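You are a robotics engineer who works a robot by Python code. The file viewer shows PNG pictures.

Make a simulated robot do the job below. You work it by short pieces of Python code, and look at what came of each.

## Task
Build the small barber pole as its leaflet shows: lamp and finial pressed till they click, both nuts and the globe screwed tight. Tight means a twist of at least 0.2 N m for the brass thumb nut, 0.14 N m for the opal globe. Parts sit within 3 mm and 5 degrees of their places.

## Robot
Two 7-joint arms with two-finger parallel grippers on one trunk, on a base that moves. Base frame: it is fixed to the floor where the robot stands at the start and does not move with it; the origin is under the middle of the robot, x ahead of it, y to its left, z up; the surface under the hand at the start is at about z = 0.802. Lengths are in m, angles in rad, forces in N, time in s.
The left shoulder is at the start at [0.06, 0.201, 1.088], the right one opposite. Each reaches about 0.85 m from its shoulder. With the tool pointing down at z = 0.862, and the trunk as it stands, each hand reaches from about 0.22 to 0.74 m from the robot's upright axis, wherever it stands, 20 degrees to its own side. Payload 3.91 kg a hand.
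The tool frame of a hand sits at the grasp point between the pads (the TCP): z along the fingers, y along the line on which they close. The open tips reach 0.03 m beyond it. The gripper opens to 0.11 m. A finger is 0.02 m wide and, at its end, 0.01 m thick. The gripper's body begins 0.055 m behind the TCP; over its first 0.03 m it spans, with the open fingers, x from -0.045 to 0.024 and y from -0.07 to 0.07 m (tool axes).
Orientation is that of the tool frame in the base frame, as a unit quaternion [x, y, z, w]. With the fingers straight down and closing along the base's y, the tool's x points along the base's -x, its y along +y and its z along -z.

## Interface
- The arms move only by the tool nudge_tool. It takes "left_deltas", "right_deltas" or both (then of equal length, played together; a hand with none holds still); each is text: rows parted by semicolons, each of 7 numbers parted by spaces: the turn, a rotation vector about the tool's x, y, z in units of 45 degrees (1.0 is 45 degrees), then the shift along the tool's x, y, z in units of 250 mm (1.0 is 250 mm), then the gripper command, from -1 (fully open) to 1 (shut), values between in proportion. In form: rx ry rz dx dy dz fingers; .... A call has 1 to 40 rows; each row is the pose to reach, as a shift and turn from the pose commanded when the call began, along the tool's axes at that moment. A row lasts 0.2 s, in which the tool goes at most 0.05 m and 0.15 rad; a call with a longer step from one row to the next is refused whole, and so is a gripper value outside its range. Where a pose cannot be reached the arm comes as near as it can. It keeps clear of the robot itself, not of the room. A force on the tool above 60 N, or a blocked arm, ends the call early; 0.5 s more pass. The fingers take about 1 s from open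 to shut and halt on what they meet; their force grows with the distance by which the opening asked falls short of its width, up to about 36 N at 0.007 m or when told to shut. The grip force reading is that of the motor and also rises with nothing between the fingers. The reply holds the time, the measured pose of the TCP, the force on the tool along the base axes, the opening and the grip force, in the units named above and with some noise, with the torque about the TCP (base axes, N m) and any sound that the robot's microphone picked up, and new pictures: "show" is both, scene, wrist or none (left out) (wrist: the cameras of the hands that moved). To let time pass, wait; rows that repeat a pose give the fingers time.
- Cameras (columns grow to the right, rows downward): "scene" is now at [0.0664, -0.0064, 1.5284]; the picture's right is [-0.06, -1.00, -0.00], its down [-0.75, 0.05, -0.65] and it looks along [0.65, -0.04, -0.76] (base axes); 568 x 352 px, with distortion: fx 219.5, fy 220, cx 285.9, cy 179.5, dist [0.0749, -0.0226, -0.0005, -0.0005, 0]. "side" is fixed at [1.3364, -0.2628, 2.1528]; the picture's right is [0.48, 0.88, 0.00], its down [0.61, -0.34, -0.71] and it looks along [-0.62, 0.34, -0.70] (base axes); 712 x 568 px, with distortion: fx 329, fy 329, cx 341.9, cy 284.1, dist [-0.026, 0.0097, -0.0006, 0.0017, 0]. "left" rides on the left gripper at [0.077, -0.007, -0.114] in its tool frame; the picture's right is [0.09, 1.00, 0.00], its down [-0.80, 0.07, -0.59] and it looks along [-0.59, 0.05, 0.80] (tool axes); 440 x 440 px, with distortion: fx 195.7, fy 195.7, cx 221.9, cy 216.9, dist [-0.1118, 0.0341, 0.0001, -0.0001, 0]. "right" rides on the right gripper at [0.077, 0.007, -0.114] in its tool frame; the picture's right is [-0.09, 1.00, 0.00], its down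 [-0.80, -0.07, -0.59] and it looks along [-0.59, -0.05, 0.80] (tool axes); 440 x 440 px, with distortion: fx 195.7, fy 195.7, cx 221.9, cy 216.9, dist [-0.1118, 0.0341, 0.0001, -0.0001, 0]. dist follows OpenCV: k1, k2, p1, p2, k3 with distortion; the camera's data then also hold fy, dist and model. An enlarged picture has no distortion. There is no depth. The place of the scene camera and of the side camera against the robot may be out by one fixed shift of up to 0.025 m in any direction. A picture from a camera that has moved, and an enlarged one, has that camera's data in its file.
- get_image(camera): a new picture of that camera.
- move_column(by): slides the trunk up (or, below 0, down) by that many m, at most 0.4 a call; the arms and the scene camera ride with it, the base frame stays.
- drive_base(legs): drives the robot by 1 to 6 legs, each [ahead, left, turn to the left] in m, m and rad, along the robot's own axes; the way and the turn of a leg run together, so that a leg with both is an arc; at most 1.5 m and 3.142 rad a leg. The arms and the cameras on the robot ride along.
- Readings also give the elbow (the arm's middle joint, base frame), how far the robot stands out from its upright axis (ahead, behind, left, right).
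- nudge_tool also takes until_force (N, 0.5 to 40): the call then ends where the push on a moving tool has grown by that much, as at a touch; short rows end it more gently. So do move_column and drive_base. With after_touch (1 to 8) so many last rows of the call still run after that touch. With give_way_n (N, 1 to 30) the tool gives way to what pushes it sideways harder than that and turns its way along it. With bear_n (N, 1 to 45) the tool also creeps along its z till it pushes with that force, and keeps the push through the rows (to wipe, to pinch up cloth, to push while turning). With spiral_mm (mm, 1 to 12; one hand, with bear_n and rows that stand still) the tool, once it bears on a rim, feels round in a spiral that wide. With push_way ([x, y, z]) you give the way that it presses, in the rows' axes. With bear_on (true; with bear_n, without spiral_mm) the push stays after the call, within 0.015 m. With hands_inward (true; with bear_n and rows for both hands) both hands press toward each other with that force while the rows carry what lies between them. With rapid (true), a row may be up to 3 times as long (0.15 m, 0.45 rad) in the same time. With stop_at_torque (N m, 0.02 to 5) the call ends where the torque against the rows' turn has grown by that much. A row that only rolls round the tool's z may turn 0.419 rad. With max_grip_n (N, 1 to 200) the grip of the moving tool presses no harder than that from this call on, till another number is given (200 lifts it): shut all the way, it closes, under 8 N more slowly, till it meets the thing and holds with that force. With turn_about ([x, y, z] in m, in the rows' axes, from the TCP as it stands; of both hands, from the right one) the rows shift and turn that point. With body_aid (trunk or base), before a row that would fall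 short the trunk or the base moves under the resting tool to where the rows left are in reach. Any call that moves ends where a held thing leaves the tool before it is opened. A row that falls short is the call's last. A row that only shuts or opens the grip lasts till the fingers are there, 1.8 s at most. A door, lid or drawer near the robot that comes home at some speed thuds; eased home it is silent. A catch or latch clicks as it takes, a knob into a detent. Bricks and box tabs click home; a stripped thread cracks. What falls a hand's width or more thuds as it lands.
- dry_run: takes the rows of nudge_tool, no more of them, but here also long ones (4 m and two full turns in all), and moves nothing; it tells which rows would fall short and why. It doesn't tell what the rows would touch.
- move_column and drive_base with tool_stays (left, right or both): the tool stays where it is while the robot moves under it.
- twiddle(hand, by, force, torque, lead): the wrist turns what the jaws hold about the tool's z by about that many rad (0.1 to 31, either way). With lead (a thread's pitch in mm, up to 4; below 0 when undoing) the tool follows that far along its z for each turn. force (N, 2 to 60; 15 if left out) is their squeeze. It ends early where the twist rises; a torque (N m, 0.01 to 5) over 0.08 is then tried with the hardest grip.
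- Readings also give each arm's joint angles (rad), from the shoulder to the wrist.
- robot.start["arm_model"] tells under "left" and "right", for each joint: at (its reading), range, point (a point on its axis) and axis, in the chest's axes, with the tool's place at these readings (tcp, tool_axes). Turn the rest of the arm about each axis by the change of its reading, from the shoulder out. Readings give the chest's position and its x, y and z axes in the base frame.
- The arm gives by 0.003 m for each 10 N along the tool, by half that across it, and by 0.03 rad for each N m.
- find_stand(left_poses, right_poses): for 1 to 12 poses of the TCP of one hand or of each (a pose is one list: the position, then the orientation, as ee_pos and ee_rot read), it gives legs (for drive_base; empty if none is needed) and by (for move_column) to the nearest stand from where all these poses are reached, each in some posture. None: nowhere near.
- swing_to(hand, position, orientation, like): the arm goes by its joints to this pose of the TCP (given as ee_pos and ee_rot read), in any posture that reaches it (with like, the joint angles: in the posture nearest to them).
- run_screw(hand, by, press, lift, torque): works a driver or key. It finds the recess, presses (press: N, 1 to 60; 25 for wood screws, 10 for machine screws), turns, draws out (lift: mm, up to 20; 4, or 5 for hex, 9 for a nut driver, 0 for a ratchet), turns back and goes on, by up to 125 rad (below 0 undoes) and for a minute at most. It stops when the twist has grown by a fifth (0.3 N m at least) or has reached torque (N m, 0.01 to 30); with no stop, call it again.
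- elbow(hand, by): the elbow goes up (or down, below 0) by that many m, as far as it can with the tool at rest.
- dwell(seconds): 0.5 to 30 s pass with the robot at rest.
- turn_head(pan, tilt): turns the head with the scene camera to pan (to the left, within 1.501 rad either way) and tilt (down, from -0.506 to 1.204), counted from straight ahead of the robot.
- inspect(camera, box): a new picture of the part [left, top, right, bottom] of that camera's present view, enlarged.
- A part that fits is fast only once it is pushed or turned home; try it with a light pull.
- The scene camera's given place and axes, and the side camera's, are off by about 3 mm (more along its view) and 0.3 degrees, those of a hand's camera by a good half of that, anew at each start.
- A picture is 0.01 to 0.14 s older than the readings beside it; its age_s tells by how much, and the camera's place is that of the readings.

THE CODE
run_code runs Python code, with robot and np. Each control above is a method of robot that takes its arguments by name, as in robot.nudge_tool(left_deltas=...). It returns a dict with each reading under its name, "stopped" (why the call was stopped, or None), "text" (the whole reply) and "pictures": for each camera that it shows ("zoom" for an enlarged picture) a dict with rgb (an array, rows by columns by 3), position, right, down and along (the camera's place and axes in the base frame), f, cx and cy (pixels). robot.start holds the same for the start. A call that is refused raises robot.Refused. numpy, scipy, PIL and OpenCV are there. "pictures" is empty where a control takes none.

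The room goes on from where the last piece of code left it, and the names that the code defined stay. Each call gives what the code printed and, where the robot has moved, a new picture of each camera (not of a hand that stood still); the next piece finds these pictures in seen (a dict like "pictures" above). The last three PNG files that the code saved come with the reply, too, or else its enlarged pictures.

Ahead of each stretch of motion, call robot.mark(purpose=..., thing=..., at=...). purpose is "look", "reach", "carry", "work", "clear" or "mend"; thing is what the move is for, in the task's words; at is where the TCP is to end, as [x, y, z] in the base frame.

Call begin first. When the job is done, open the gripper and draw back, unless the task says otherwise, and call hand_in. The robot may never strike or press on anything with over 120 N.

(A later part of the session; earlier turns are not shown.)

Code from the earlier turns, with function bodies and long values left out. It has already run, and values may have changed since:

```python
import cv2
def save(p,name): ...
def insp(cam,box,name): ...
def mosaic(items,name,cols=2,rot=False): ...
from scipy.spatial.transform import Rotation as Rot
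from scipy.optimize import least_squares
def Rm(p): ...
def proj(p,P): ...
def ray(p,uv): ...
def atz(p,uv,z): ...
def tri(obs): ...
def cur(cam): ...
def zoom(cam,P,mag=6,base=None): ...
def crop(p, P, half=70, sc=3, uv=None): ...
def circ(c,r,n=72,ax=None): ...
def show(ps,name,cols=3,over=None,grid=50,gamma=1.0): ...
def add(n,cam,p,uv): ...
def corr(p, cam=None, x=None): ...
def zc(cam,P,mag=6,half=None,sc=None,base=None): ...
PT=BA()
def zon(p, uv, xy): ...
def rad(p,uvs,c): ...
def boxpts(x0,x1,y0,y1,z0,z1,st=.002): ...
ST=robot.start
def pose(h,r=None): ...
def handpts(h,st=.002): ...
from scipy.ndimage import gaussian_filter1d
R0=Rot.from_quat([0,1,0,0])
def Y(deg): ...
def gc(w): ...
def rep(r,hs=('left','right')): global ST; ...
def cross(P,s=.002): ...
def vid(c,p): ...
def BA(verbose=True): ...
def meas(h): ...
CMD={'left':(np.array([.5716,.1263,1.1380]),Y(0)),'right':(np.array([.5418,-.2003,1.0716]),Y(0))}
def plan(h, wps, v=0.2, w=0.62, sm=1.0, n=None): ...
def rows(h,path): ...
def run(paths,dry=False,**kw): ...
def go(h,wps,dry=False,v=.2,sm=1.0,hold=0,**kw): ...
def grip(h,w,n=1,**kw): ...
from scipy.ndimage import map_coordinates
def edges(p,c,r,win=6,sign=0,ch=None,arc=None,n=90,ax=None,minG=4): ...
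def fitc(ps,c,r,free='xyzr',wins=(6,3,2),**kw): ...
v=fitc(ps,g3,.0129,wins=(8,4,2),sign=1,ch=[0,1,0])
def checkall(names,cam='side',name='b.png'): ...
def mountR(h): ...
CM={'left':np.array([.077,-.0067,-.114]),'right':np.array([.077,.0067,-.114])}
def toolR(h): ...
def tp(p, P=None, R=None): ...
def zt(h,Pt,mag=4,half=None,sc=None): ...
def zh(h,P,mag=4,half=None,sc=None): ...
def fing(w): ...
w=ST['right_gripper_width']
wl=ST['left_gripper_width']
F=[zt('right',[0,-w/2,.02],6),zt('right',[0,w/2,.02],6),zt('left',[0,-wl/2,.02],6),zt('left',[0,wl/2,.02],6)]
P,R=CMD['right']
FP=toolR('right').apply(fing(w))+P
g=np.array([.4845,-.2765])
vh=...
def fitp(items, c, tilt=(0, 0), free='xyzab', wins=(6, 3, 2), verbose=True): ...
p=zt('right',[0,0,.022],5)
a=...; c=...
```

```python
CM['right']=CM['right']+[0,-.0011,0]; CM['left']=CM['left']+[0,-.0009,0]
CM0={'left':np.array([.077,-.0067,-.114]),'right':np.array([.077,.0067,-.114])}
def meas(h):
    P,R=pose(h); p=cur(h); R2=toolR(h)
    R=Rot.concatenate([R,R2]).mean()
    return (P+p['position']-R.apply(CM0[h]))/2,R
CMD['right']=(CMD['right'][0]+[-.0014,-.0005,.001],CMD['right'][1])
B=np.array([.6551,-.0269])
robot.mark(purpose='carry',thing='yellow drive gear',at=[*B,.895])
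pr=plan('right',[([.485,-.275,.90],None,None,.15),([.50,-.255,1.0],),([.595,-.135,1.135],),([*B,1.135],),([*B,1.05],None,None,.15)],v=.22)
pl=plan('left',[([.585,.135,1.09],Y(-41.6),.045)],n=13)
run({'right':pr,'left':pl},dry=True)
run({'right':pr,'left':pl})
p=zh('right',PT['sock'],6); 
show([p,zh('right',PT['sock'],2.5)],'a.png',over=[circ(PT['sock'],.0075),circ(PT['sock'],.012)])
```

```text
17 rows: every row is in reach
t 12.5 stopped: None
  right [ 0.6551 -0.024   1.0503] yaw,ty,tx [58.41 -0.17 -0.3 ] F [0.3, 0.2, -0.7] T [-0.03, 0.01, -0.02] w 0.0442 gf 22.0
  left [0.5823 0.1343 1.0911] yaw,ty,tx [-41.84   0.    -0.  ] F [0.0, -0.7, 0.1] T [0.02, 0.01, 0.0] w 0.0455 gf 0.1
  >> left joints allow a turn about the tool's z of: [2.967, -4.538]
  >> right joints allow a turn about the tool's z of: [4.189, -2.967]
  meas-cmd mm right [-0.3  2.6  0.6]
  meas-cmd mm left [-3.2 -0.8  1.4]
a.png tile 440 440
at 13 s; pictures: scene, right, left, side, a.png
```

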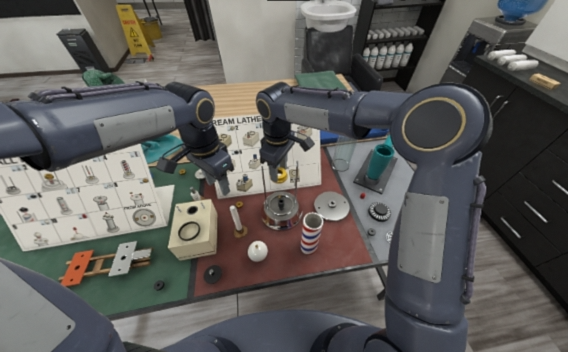

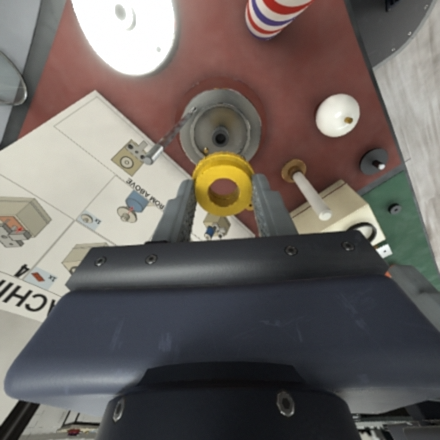

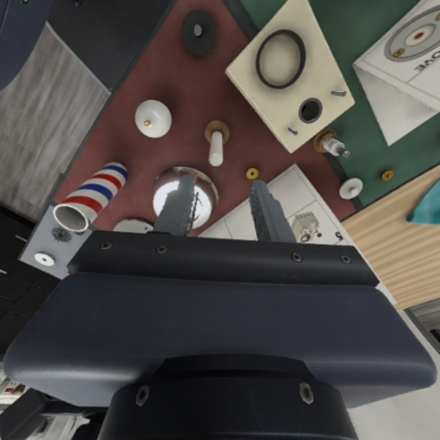

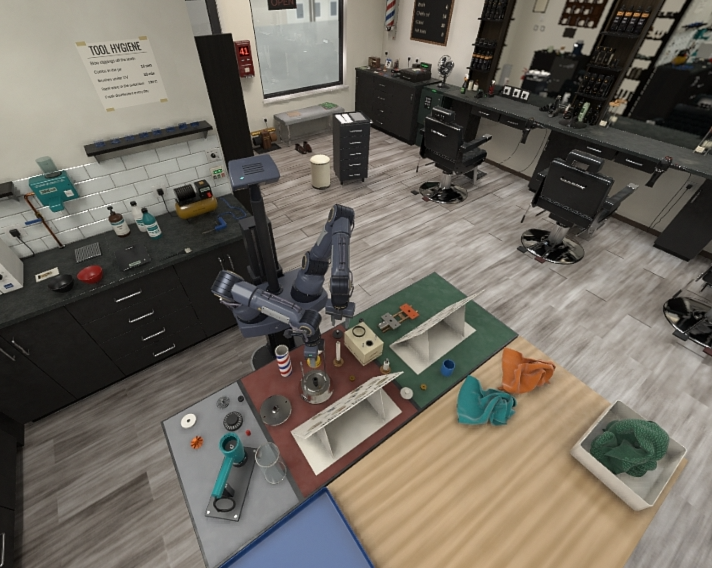

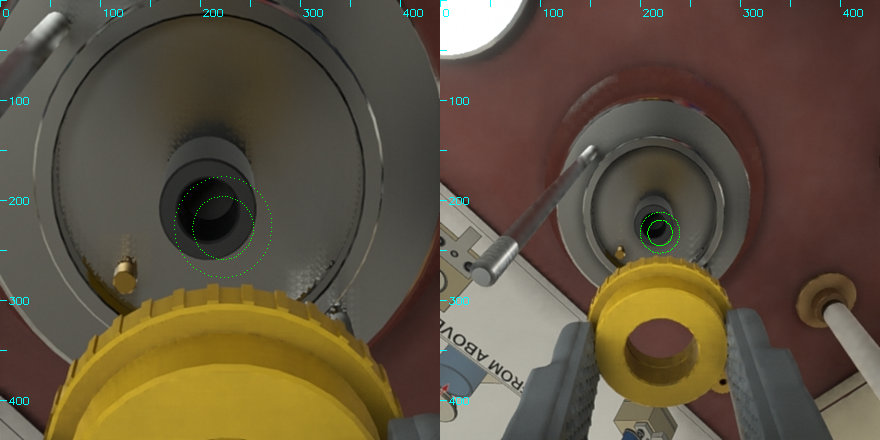

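```python
gt=np.array([*B,1.028])+[0,.003,0]
ps=[zc('scene',gt,6),zc('side',gt,6)]
its=[(p,.0127,0,dict(sign=1,ch=[0,1,0])) for p in ps]+[(p,.023,0,dict(sign=-1,ch=[1,1,-1])) for p in ps]
c,a=fitp(its,gt,free='xyz',wins=(8,4,2))
sk=[zc('scene',PT['sock'],6),zc('side',PT['sock'],6)]
vs=fitc(sk,PT['sock'],.0075,sign=1,wins=(3,2),minG=2)
p=zh('right',PT['sock'],6); s0=atz(p,(208,209),PT['sock'][2]); print(s0); vs2=fitc([p],s0,.0075,'xyr',sign=1,wins=(4,2),minG=2)
print((toolR('right')*R0.inv()).as_euler('zyx',degrees=True),toolR('right').apply([0,0,1]))
show([crop(p,c,70,3) for p in ps]+[crop(p,vs[:3],70,3) for p in sk],'a.png',4,over=[circ(c,.0127),circ(c,.023),circ(vs[:3],vs[3])])
```

```text
pose [ 0.6542 -0.022   1.0279] tilt deg [0. 0.] dr 0.0000 res 0.20 [38, 43, 53, 40]
  fit [ 0.6552 -0.027   0.8774  0.0074] med res mm 0.07 [90, 90]
[ 0.6556 -0.0327  0.8779]
  fit [ 0.656  -0.0324  0.8779  0.0078] med res mm 0.04 [90]
[58.4363 -0.039  -0.0291] [ 0.0007 -0.0005 -1.    ]
a.png tile 420 420
at 13 s; pictures: a.png
```

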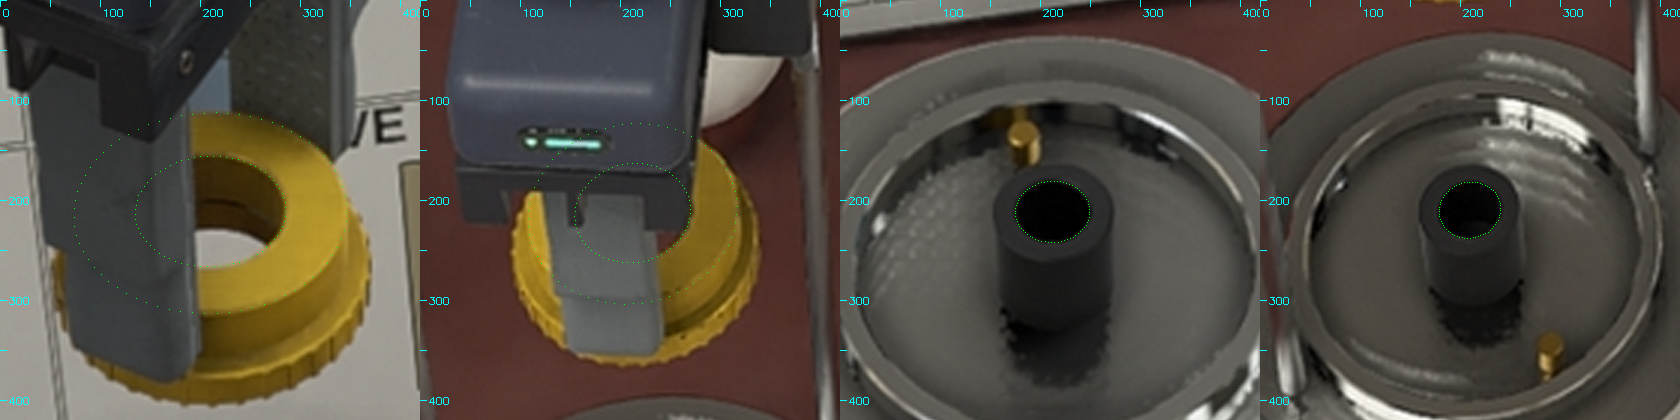

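```python
t=B+[.0011,-.005]
go('right',[([*t,1.02],),([*t,.9265],)],v=.1)
def seegear(z):
    gt=np.array([*B,z]); ps=[zc('scene',gt,6),zc('side',gt,6)]
    its=[(p,.0127,0,dict(sign=1,ch=[0,1,0])) for p in ps]+[(p,.023,0,dict(sign=-1,ch=[1,1,-1])) for p in ps]
    c,a=fitp(its,gt,free='xyz',wins=(6,4,2))
    p=zh('right',[*CMD['right'][0][:2],z],5); s=[*CMD['right'][0][:2]-[.0004,.0006],.8775]
    o=[circ(c,.0127),circ(c,.023),circ(vs[:3],.012)]
    show([crop(p,c,70,3) for p in ps]+[p],'a.png',4,over={0:o,1:o,2:[circ(s,.012),circ(s,.0076)]},gamma=.7)
seegear(.9045)
```

```text
t 14.8 stopped: None
  right [ 0.6547 -0.0297  0.9277] yaw,ty,tx [58.41 -0.17 -0.3 ] F [0.1, -0.7, 0.2] T [-0.02, -0.01, -0.01] w 0.0442 gf 22.7
  >> right joints allow a turn about the tool's z of: [4.363, -2.967]
  meas-cmd mm right [-1.4  0.7  2. ]
  pose [ 0.6547 -0.0285  0.9048] tilt deg [0. 0.] dr 0.0000 res 0.20 [50, 26, 47, 38]
a.png tile 440 440
at 15 s; pictures: scene, right, side, a.png
```

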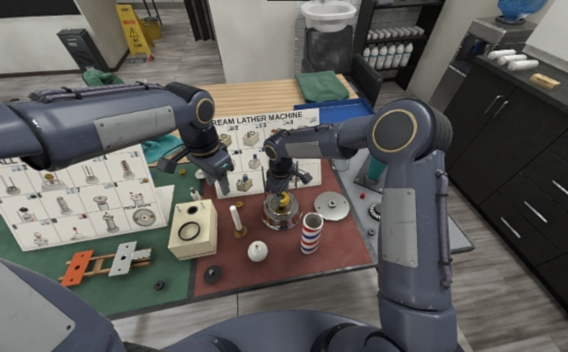

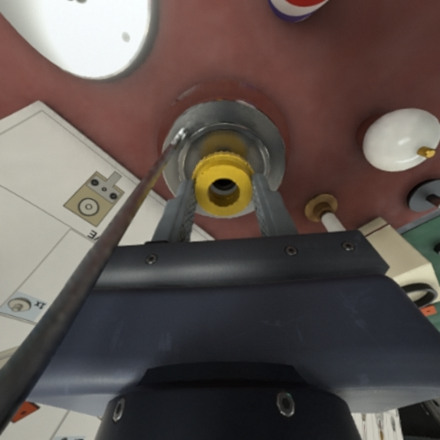

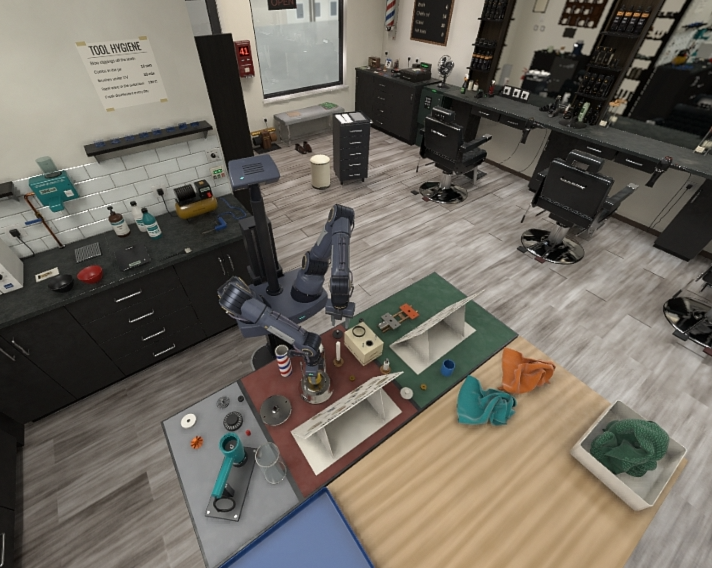

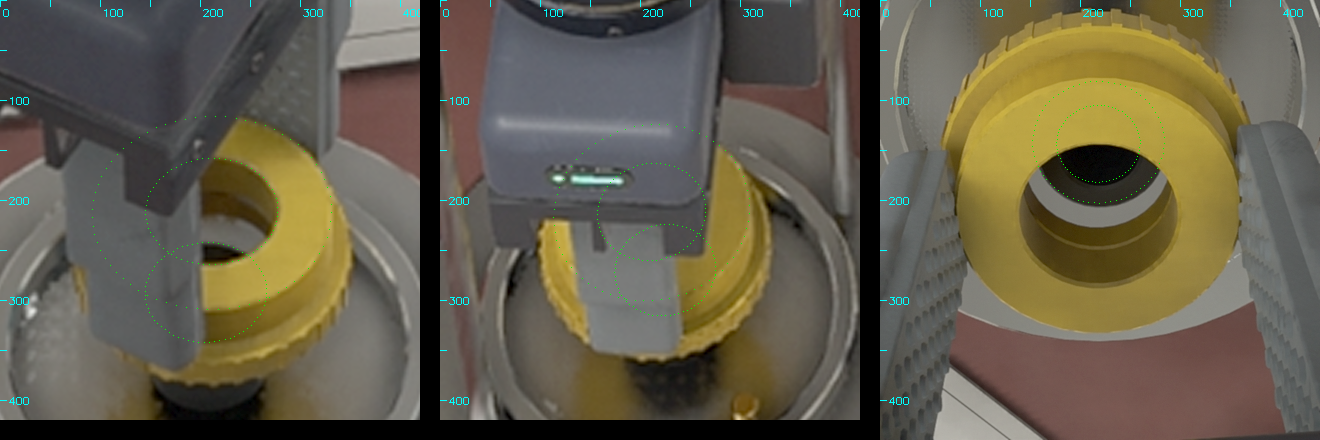

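```python
print('floor',zon(crop(sk[0],vs[:3],70,3),(214,331),vs[:3]-[.012,0,0]))
t=CMD['right'][0][:2]+[.0005,.001]
go('right',[([*t,.923],),([*t,.888],)],v=.018,until_force=4)
seegear(CMD['right'][0][2]-.022)
```

```text
floor (np.float64(0.8529), 0.0007)
t 17.6 stopped: stopped in row 12 (right hand): the force on the tool changed by as much as was asked; the commanded pose now lies on the row's line, as far along as the tool got
  right [ 0.6567 -0.0287  0.895 ] yaw,ty,tx [58.41 -0.17 -0.3 ] F [-0.3, -0.8, 0.0] T [0.03, 0.0, -0.02] w 0.0442 gf 22.1
  >> right joints allow a turn about the tool's z of: [4.363, -2.967]
  >> stopped in row 12 (right hand): the force on the tool changed by as much as was asked; the commanded pose now lies on the row's line, as far along as the tool got
  resync right [ 0.6567 -0.0295  0.8957]
  pose [ 0.6565 -0.0271  0.8716] tilt deg [0. 0.] dr 0.0000 res 0.37 [58, 29, 44, 51]
a.png tile 440 440
at 18 s; pictures: scene, right, side, a.png
```

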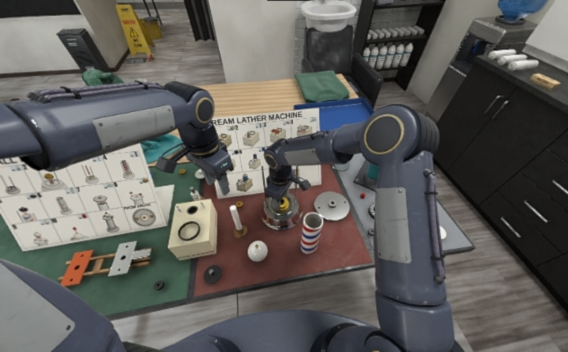

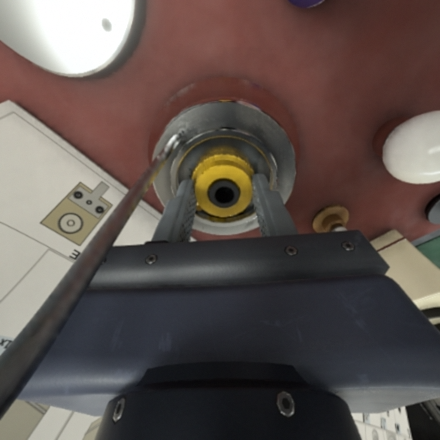

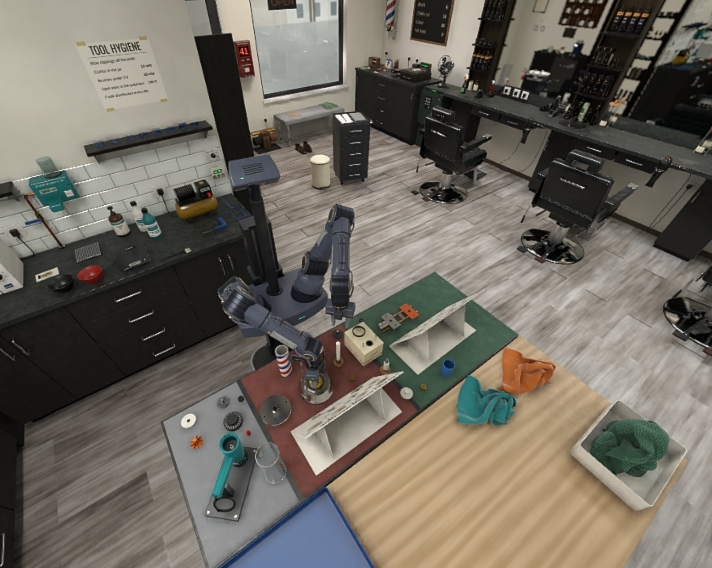

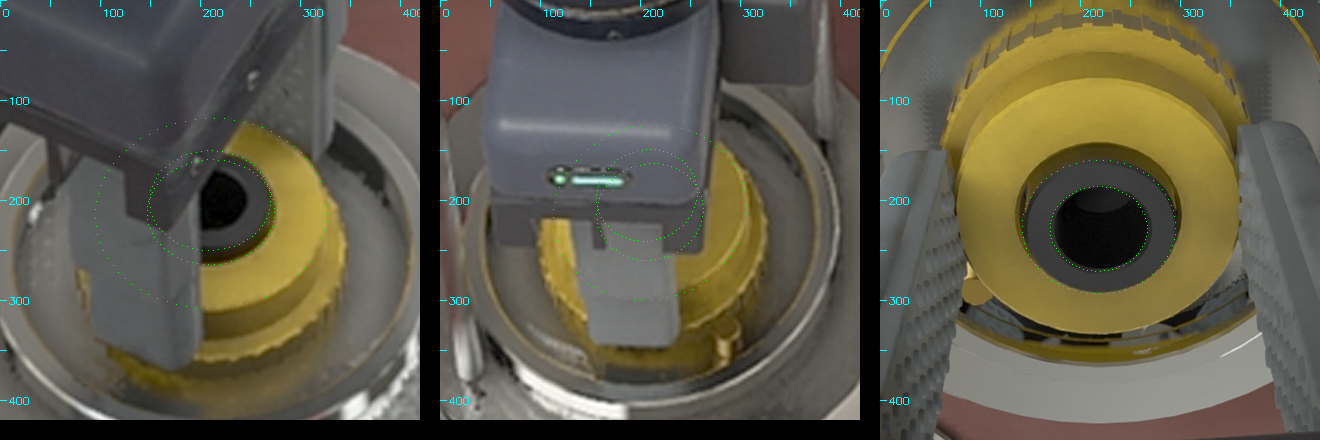

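```python
P=CMD['right'][0]
robot.mark(purpose='clear',thing='yellow drive gear',at=[.515,-.112,1.03])
grip('right',.055)
go('right',[([*P[:2],.93],None,None,.08),([*P[:2],1.125],None,None,.15),([.59,-.065,1.125],None,.07),([.515,-.113,1.07],None,.078),([.515,-.113,1.025],None,.078,.12)],v=.2)
checkall(['sock','lamptop','drumtop','cap','gtop','plate','nut1','nut2','globetop','fin','rodL','rodR'])
p=zh('left',PT['lamptop']-[0,0,.06],4)
lb=np.array([*PT['lamptop'][:2],.83])
show([p,zc('scene',lb,6,55,4),zc('side',lb,6,55,4),zc('scene',PT['sock'],6,73,3)],'a.png',4,over=[circ(PT['lamptop'],.0065),circ(lb,.009)],gamma=.8)
```

```text
t 18.9 stopped: None
  right [ 0.6565 -0.0291  0.8946] yaw,ty,tx [58.41 -0.17 -0.3 ] F [-0.1, 0.0, 0.5] T [0.0, 0.0, 0.0] w 0.0556 gf 0.1
  >> left_mean force: [0.16, -0.2, -0.1]
  >> right_mean force: [-0.04, 0.14, 0.05]
  >> right joints allow a turn about the tool's z of: [4.363, -2.967]
  meas-cmd mm right [-0.1 -0.4 -0.4]
t 23.0 stopped: None
  right [ 0.5145 -0.1153  1.0254] yaw,ty,tx [58.41 -0.16 -0.04] F [0.7, -0.4, 0.7] T [-0.02, 0.0, -0.01] w 0.0784 gf 0.1
  >> right joints allow a turn about the tool's z of: [3.491, -3.316]
  meas-cmd mm right [-0.7 -1.6 -0.4]
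b.png tile 240 240
a.png tile 440 440
at 23 s; pictures: scene, right, side, b.png, a.png
```

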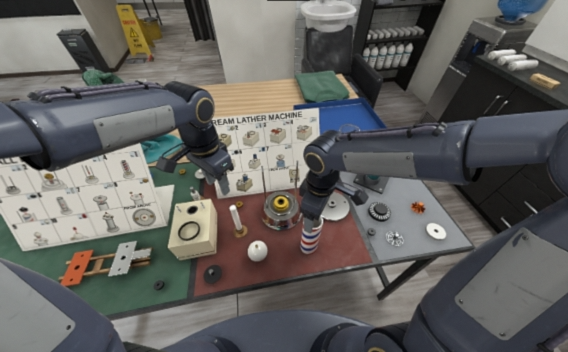

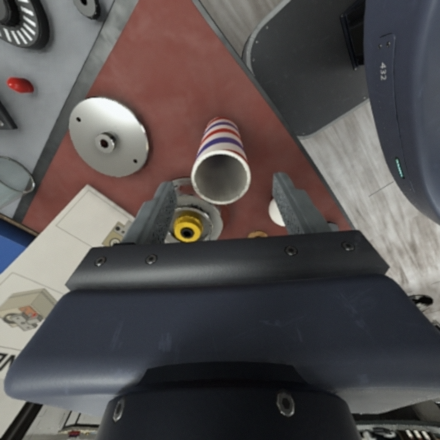

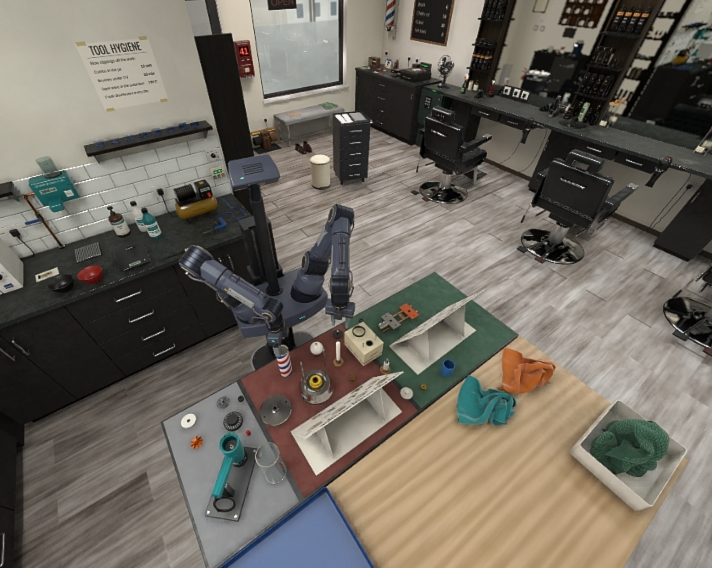

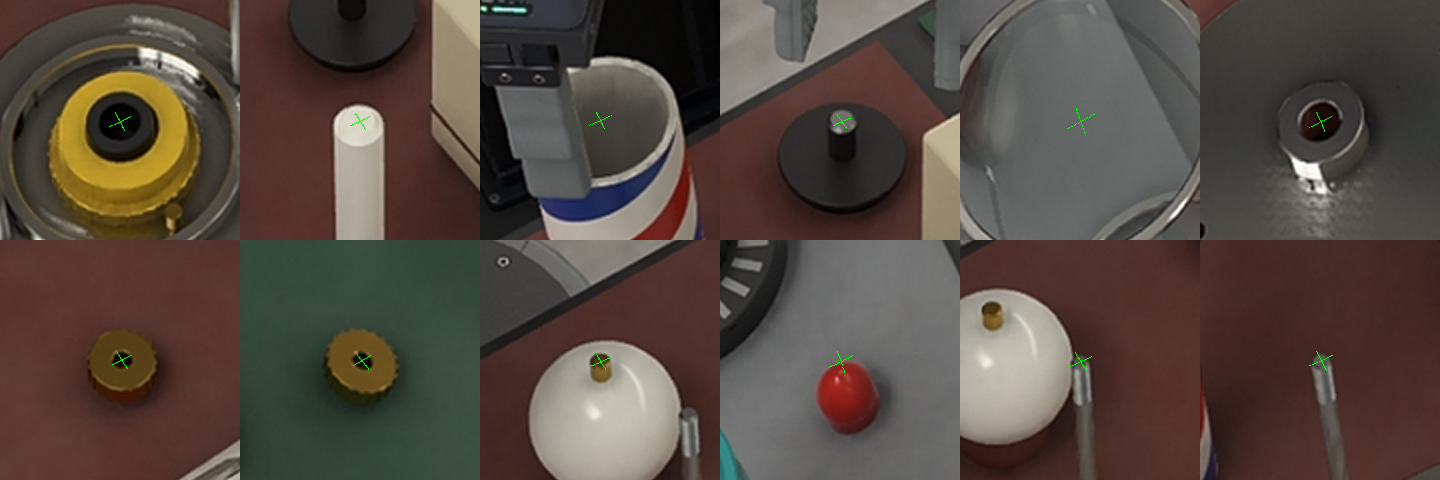

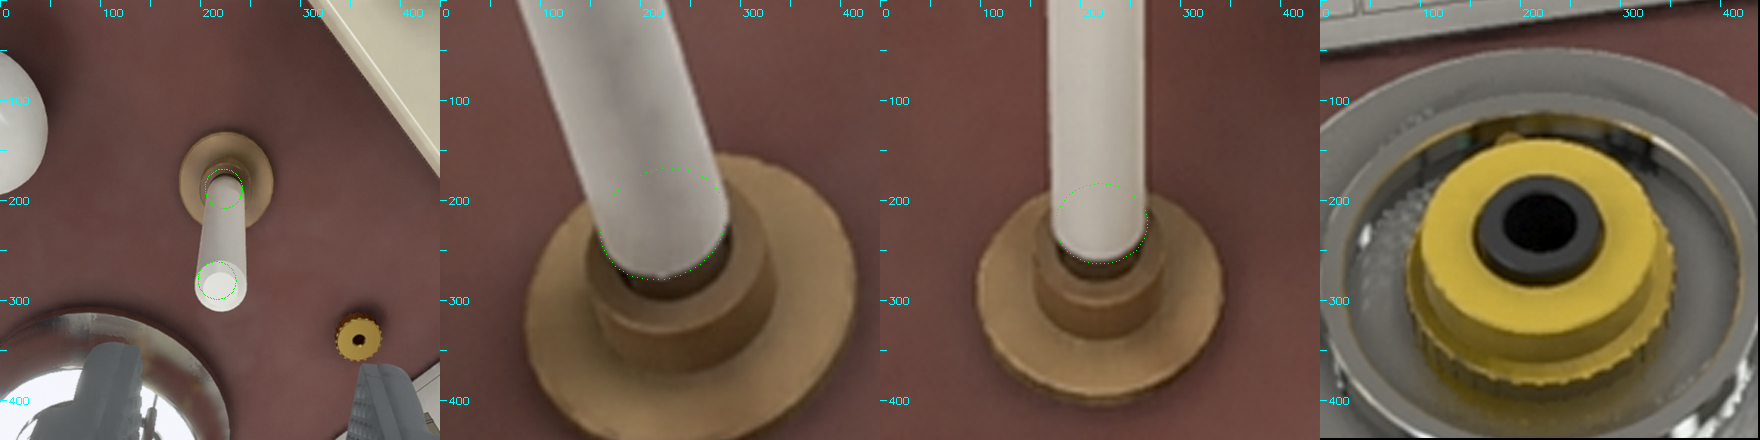

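```python
lt=atz(p,(219.5,287),PT['lamptop'][2]); print(lt)
CMD['left']=(CMD['left'][0]+[-.0022,-.0003,.001],CMD['left'][1])
l=PT['lamptop'][:2]
robot.mark(purpose='reach',thing='lamp',at=[*l,.945])
go('left',[([*l,1.01],None,.04),([*l,.945],None,.036,.08)],v=.15)
p=zt('left',[0,0,.03],3); show([p,zc('scene',[*l,.93],6,110,2),zc('side',[*l,.93],6,110,2)],'a.png',over={0:[circ([0,0,-.0125],.0065),circ([0,0,-.01],.009),circ([0,0,.115],.009)],1:[],2:[]})
```

```text
[0.5895 0.1214 0.9575]
t 25.1 stopped: None
  left [0.5869 0.1219 0.9468] yaw,ty,tx [-41.73  -0.08   0.21] F [0.3, -0.2, -0.2] T [-0.04, -0.02, -0.02] w 0.0361 gf 0.1
  >> left joints allow a turn about the tool's z of: [3.316, -4.363]
  meas-cmd mm left [0.2 1.2 1.5]
a.png tile 440 440
at 25 s; pictures: scene, left, side, a.png
```

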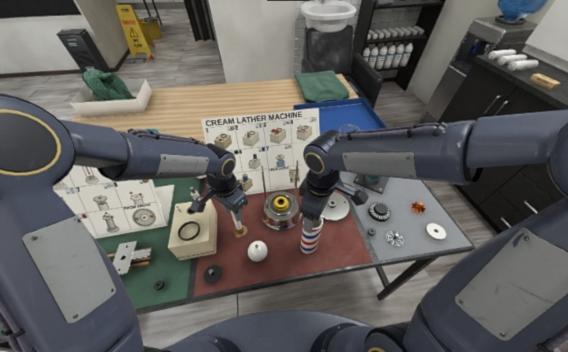

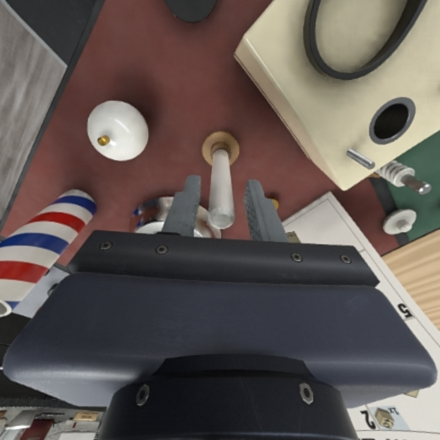

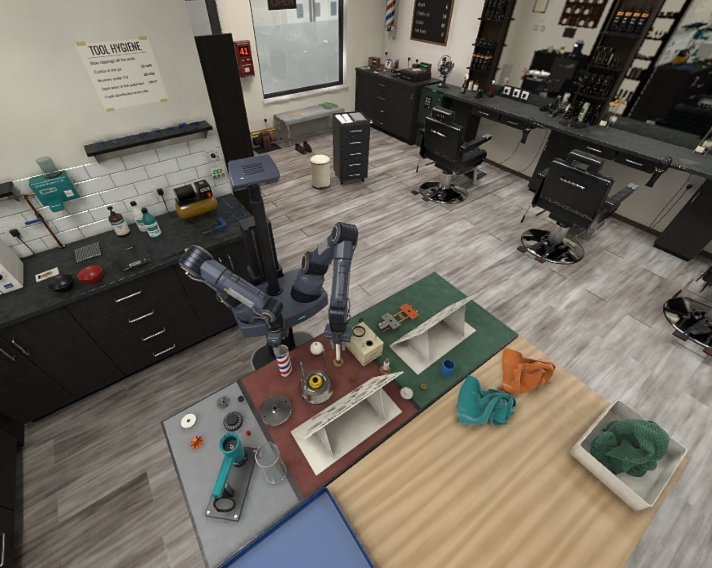

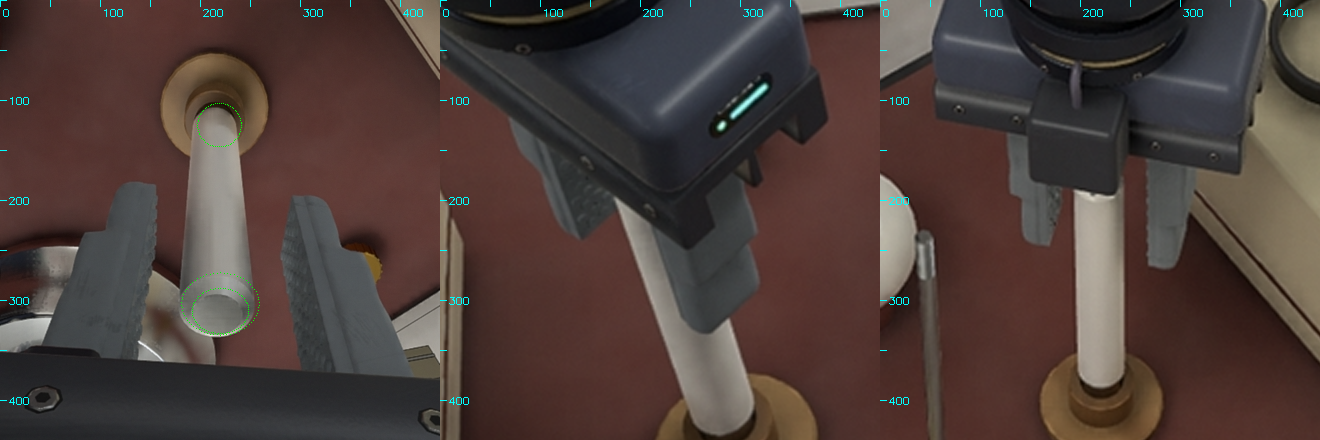

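```python
grip('left',0,max_grip_n=32)
robot.mark(purpose='carry',thing='lamp',at=[*B,1.0])
go('left',[([*l,.985],None,None,.06),([.595,.10,1.06],),([.613,.05,1.11],),([.620,-.003,1.11],),([*B,1.105],None,None,.12),([*B,1.03],None,None,.1)],v=.17)
def seelamp(z):
    q=np.array([*B,z]); global LP
    LP=[zc('scene',q,6,55,4),zc('side',q,6,55,4),zh('left',q,6,110,2),zh('right',q,6,110,2)]
    show(LP,'a.png',4,over=[circ(vs[:3],.0075)],gamma=.7)
seelamp(.895)
```

```text
t 26.3 stopped: None
  left [0.5867 0.1215 0.9468] yaw,ty,tx [-41.84   0.03   0.26] F [0.1, -1.0, 0.3] T [0.01, -0.04, 0.0] w 0.0165 gf 30.0
  >> left_mean force: [-0.36, 0.18, 0.17]
  >> right_mean force: [-0.06, -0.04, 0.06]
  >> left joints allow a turn about the tool's z of: [3.316, -4.363]
  meas-cmd mm left [ 0.4 -0.4  2. ]
t 30.3 stopped: None
  left [ 0.6524 -0.0263  1.0293] yaw,ty,tx [-41.84   0.03   0.26] F [-0.3, 0.3, 0.0] T [0.0, -0.04, 0.0] w 0.0165 gf 30.4
  >> left joints allow a turn about the tool's z of: [3.316, -3.665]
  meas-cmd mm left [-2.2  0.5 -0.9]
a.png tile 440 440
at 30 s; pictures: scene, left, side, a.png
```

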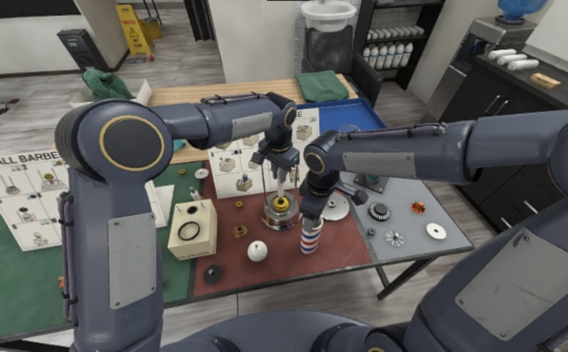

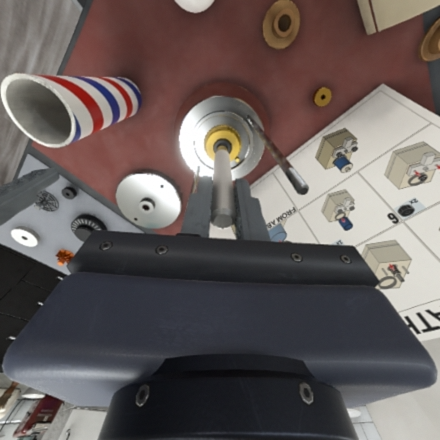

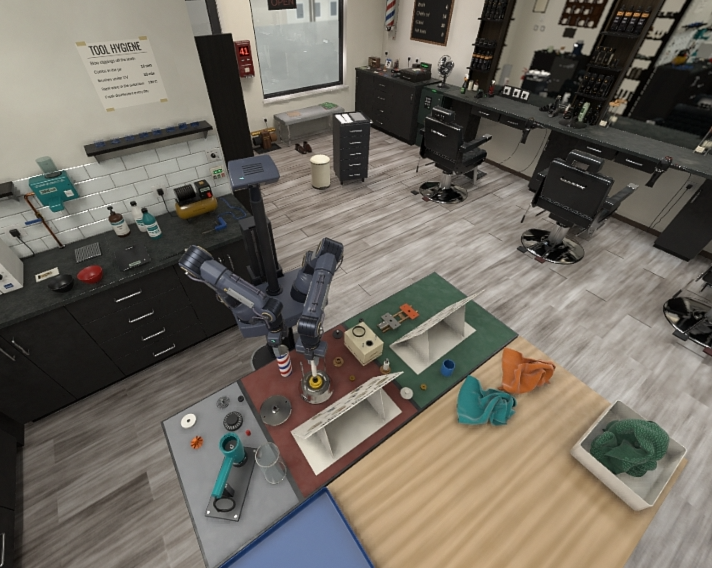

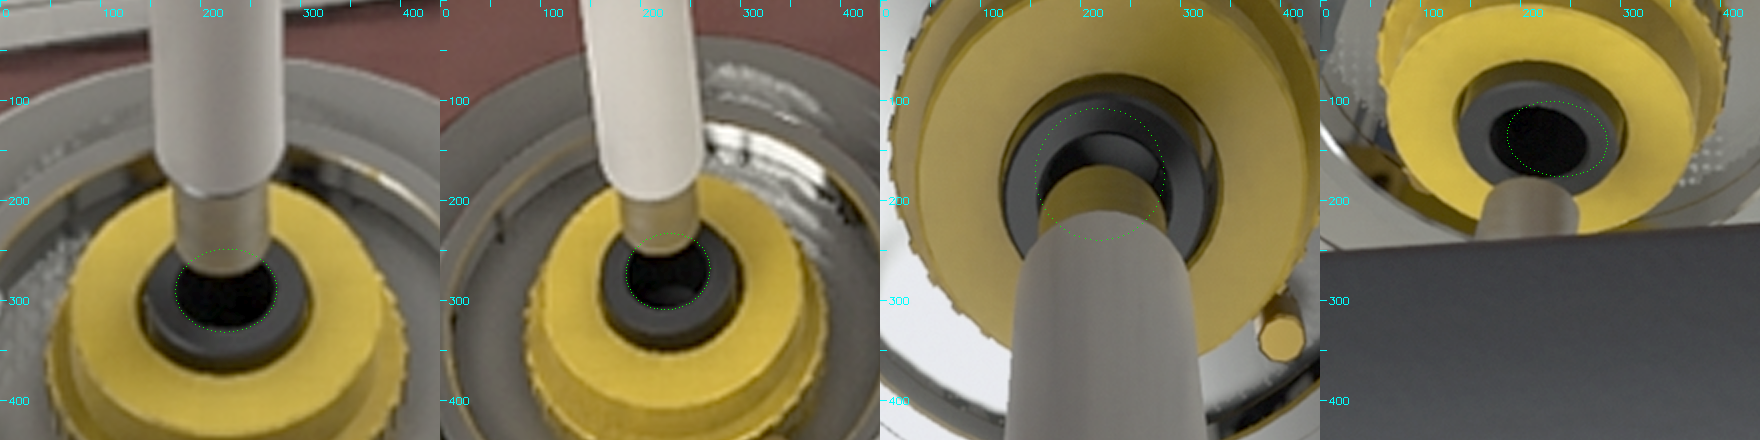

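```python
def fitcyl(ps,c,r,h0,h1,tilt=(0,0),wins=(8,4,2),ch=None,sign=0,n=30,minG=3,free=(0,1,2,3,4)):
    v=np.array([c[0],c[1],*tilt,r],float); z=c[2]; free=list(free)
    def axf(w): a=np.array([w[2],w[3],1]); return a/np.linalg.norm(a)
    for win in wins:
        RY=[]
        for p in ps:
            im=p['rgb'].astype(float); im=cv2.GaussianBlur(im,(0,0),.8); H,W=im.shape[:2]; a=axf(v); s=np.arange(-win,win+.01,.25)
            for h in np.linspace(h0,h1,n):
                cc=np.array([v[0],v[1],z])+a*h; d=cc-p['position']; d=d-a*(d@a); L=np.linalg.norm(d); d/=L; e=np.cross(a,d); sn=v[4]/L
                for sg in(-1,1):
                    X=cc+v[4]*(sg*e*np.sqrt(1-sn*sn)-d*sn); u,u2,u3=proj(p,[X,X+a*.001,X+sg*e*.001]); t=u2-u; nn=np.array([t[1],-t[0]])/np.linalg.norm(t); nn*=np.sign(nn@(u3-u))
                    if not(win<u[0]<W-win-1 and win<u[1]<H-win-1): continue
                    q=u+np.outer(s,nn); f=np.array([gaussian_filter1d(map_coordinates(im[:,:,k],[q[:,1],q[:,0]],order=1),2,order=1)*4 for k in range(3)])
                    g=np.linalg.norm(f,axis=0) if sign==0 else sign*(np.array(ch or [.33,.33,.33])@f); k=int(np.argmax(g))
                    if g[k]>minG and 0<k<len(s)-1: RY.append((*ray(p,q[k]),sg))
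        O=np.array([x[0] for x in RY]);D=np.array([x[1] for x in RY]);SG=np.array([x[2] for x in RY])
        def res(x):
            w=v.copy();w[free]=x; N=np.cross(axf(w),D); N/=np.linalg.norm(N,axis=1)[:,None]
            return (((O-[w[0],w[1],z])*N).sum(1)*SG-w[4])*1000
        so=least_squares(res,v[free],loss='cauchy',f_scale=.2,x_scale=.001); v[free]=so.x
    print('  cyl at z=%.4f'%z,v[:2],'tilt deg',np.degrees(v[2:4]).round(2),'r %.4f res %.2f n %d'%(v[4],np.median(np.abs(res(so.x))),len(RY)))
    return np.array([v[0],v[1],z]),axf(v)
f0,_=tri([(LP[0],(222,238)),(LP[1],(222,222))]); print(f0,_)
ps=[zc('scene',[*B,.94],6),zc('side',[*B,.94],6)]
c,a=fitcyl(ps,f0,.009,.025,.09,wins=(5,3,2))
```

```text
[ 0.654  -0.0266  0.8921] [0.0, 0.0]
  cyl at z=0.8921 [ 0.6534 -0.0265] tilt deg [ 0.67 -0.33] r 0.0091 res 0.03 n 119
at 30 s; pictures: 379_zoom.png, 381_zoom.png
```

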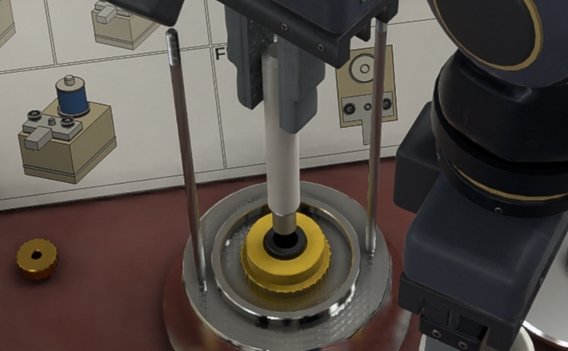

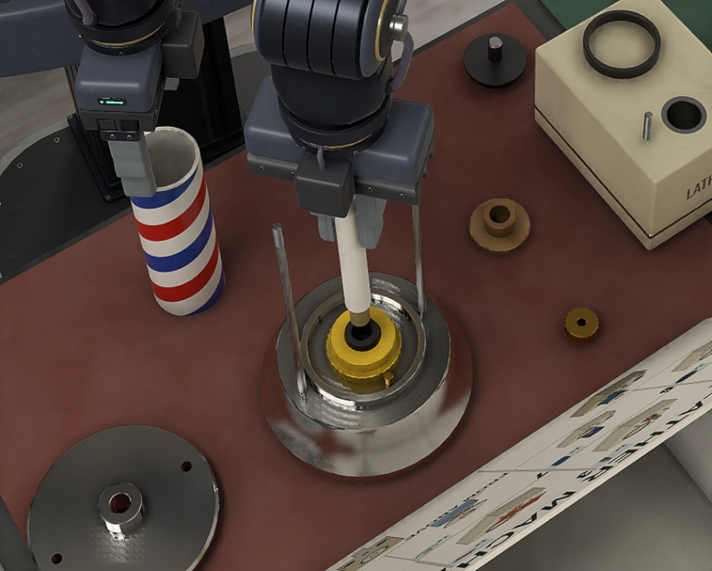

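```python
def align(h,c,a,tgt,dyaw=0):
    P,R=CMD[h]; a=np.array(a,float); a=a/np.linalg.norm(a)*np.sign(a[2]); dR=Rot.from_euler('z',dyaw,degrees=True)*Rot.from_rotvec(np.cross(a,[0,0,1]))
    return np.array(tgt)+dR.apply(P-c),dR*R
SK=vs[:3].copy()
P,R=align('left',np.array([.6536,-.0265,.892]),a,SK+[0,0,.005])
go('left',[(P,R),(P-[0,0,.03],)],v=.018,until_force=5)
seelamp(.885)
```

```text
t 32.3 stopped: stopped in row 8 (left hand): the force on the tool changed by as much as was asked; the commanded pose now lies on the row's line, as far along as the tool got
  left [ 0.6553 -0.0273  1.014 ] yaw,ty,tx [-41.94  -0.79  -0.18] F [-0.2, 0.3, -0.6] T [0.01, 0.02, -0.02] w 0.0165 gf 31.1
  >> left joints allow a turn about the tool's z of: [3.316, -3.665]
  >> stopped in row 8 (left hand): the force on the tool changed by as much as was asked; the commanded pose now lies on the row's line, as far along as the tool got
  resync left [ 0.655  -0.0271  1.0146]
a.png tile 440 440
at 32 s; pictures: scene, left, side, a.png
```

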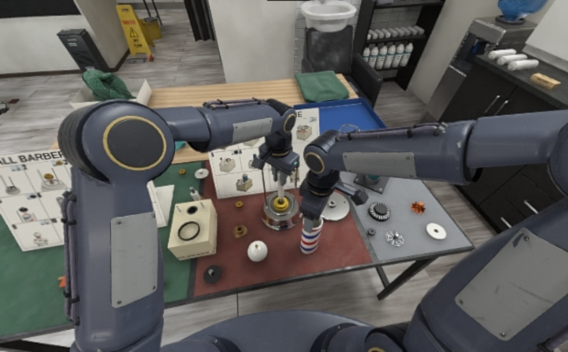

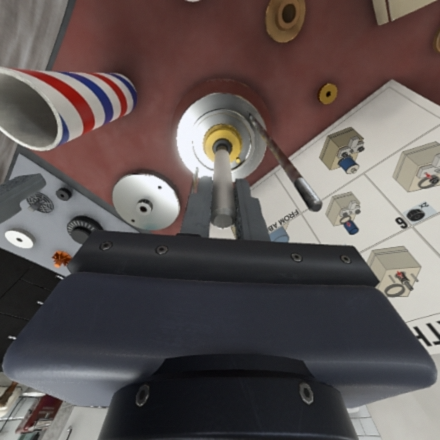

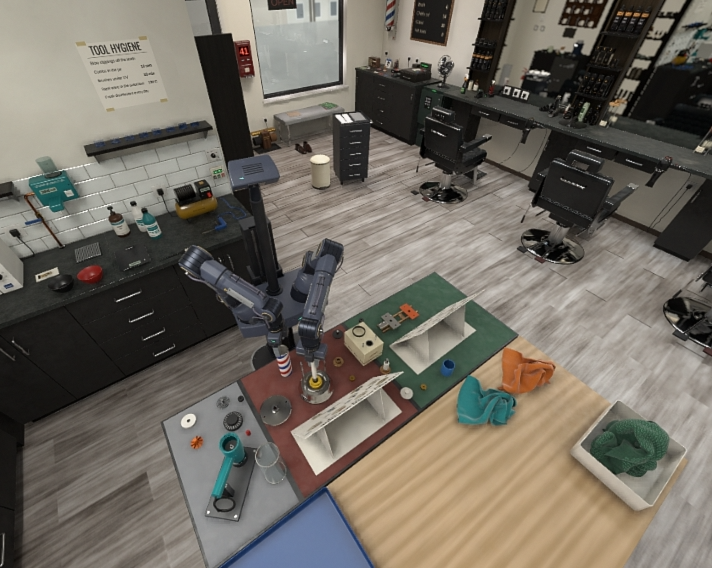

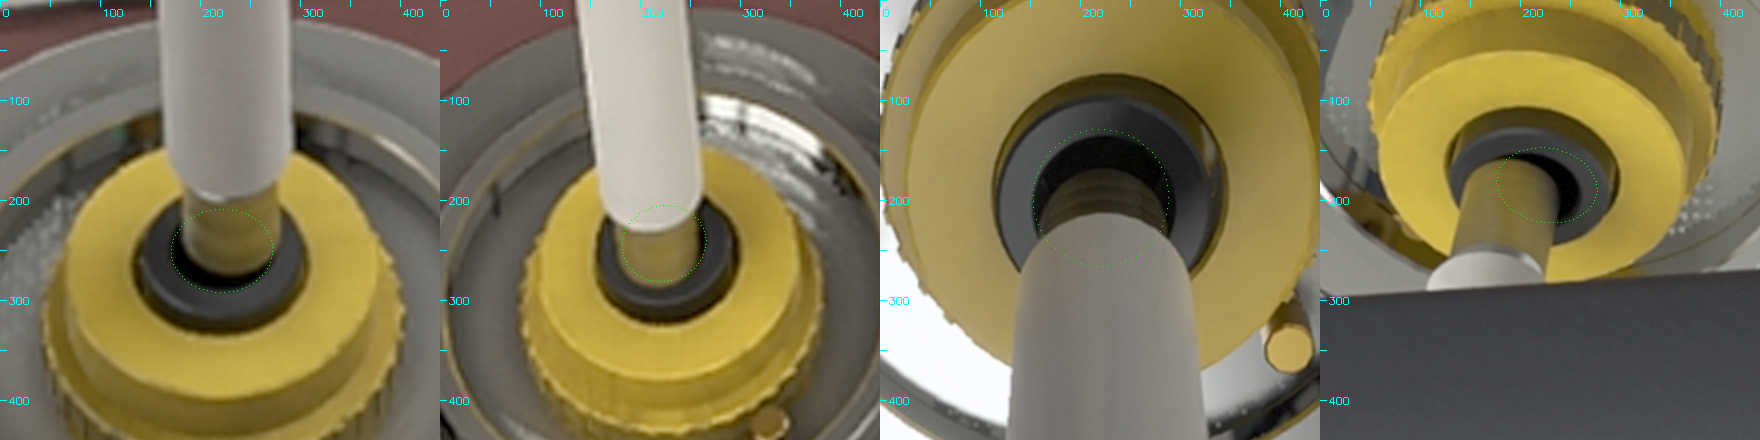

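```python
def lampfit(z):
    ps=[zc('scene',[*B,.93],6),zc('side',[*B,.93],6)]
    return fitcyl(ps,[*B,z],.009,.025,.09,wins=(8,4,2))
c,a=lampfit(.8775); print((c-SK)*1000)
print(tri([(LP[0],(231.5,236)),(LP[1],(218,254))]))
show(LP[:2],'a.png',over=[circ(c,.007)])
```

```text
cyl at z=0.8775 [ 0.6563 -0.0283] tilt deg [0.08 0.02] r 0.0092 res 0.03 n 118
[ 1.0926 -1.3749  0.1378]
(array([ 0.6572, -0.0287,  0.878 ]), [0.2, 0.2])
a.png tile 440 440
at 32 s; pictures: a.png
```

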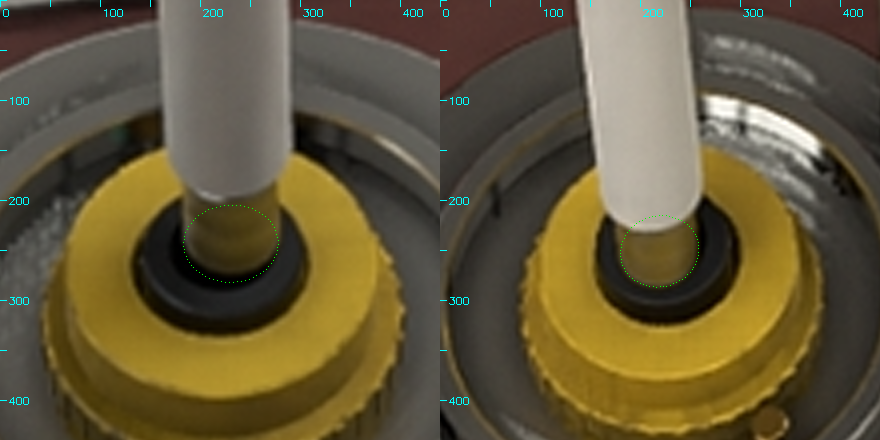

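```python
P=CMD['left'][0]+[-.0013,.0014,.0005]
go('left',[(P,None,None,.005),(P-[0,0,.025],)],v=.014,until_force=5)
c,a=lampfit(.8775); print((c-SK)*1000)
seelamp(.885)
```

```text
t 35.2 stopped: stopped in row 12 (left hand): the force on the tool changed by as much as was asked; the commanded pose now lies on the row's line, as far along as the tool got
  left [ 0.653  -0.0272  0.9967] yaw,ty,tx [-41.84  -0.75  -0.29] F [4.4, -3.0, -1.3] T [-0.01, 0.21, 0.0] w 0.0165 gf 30.3
  >> left joints allow a turn about the tool's z of: [3.316, -3.665]
  >> heard: snap
  >> stopped in row 12 (left hand): the force on the tool changed by as much as was asked; the commanded pose now lies on the row's line, as far along as the tool got
  resync left [ 0.654  -0.026   0.9969]
  cyl at z=0.8775 [ 0.6542 -0.0268] tilt deg [0.28 0.  ] r 0.0092 res 0.02 n 107
[-1.0492  0.1651  0.1378]
a.png tile 440 440
at 35 s; pictures: scene, left, side, a.png
```

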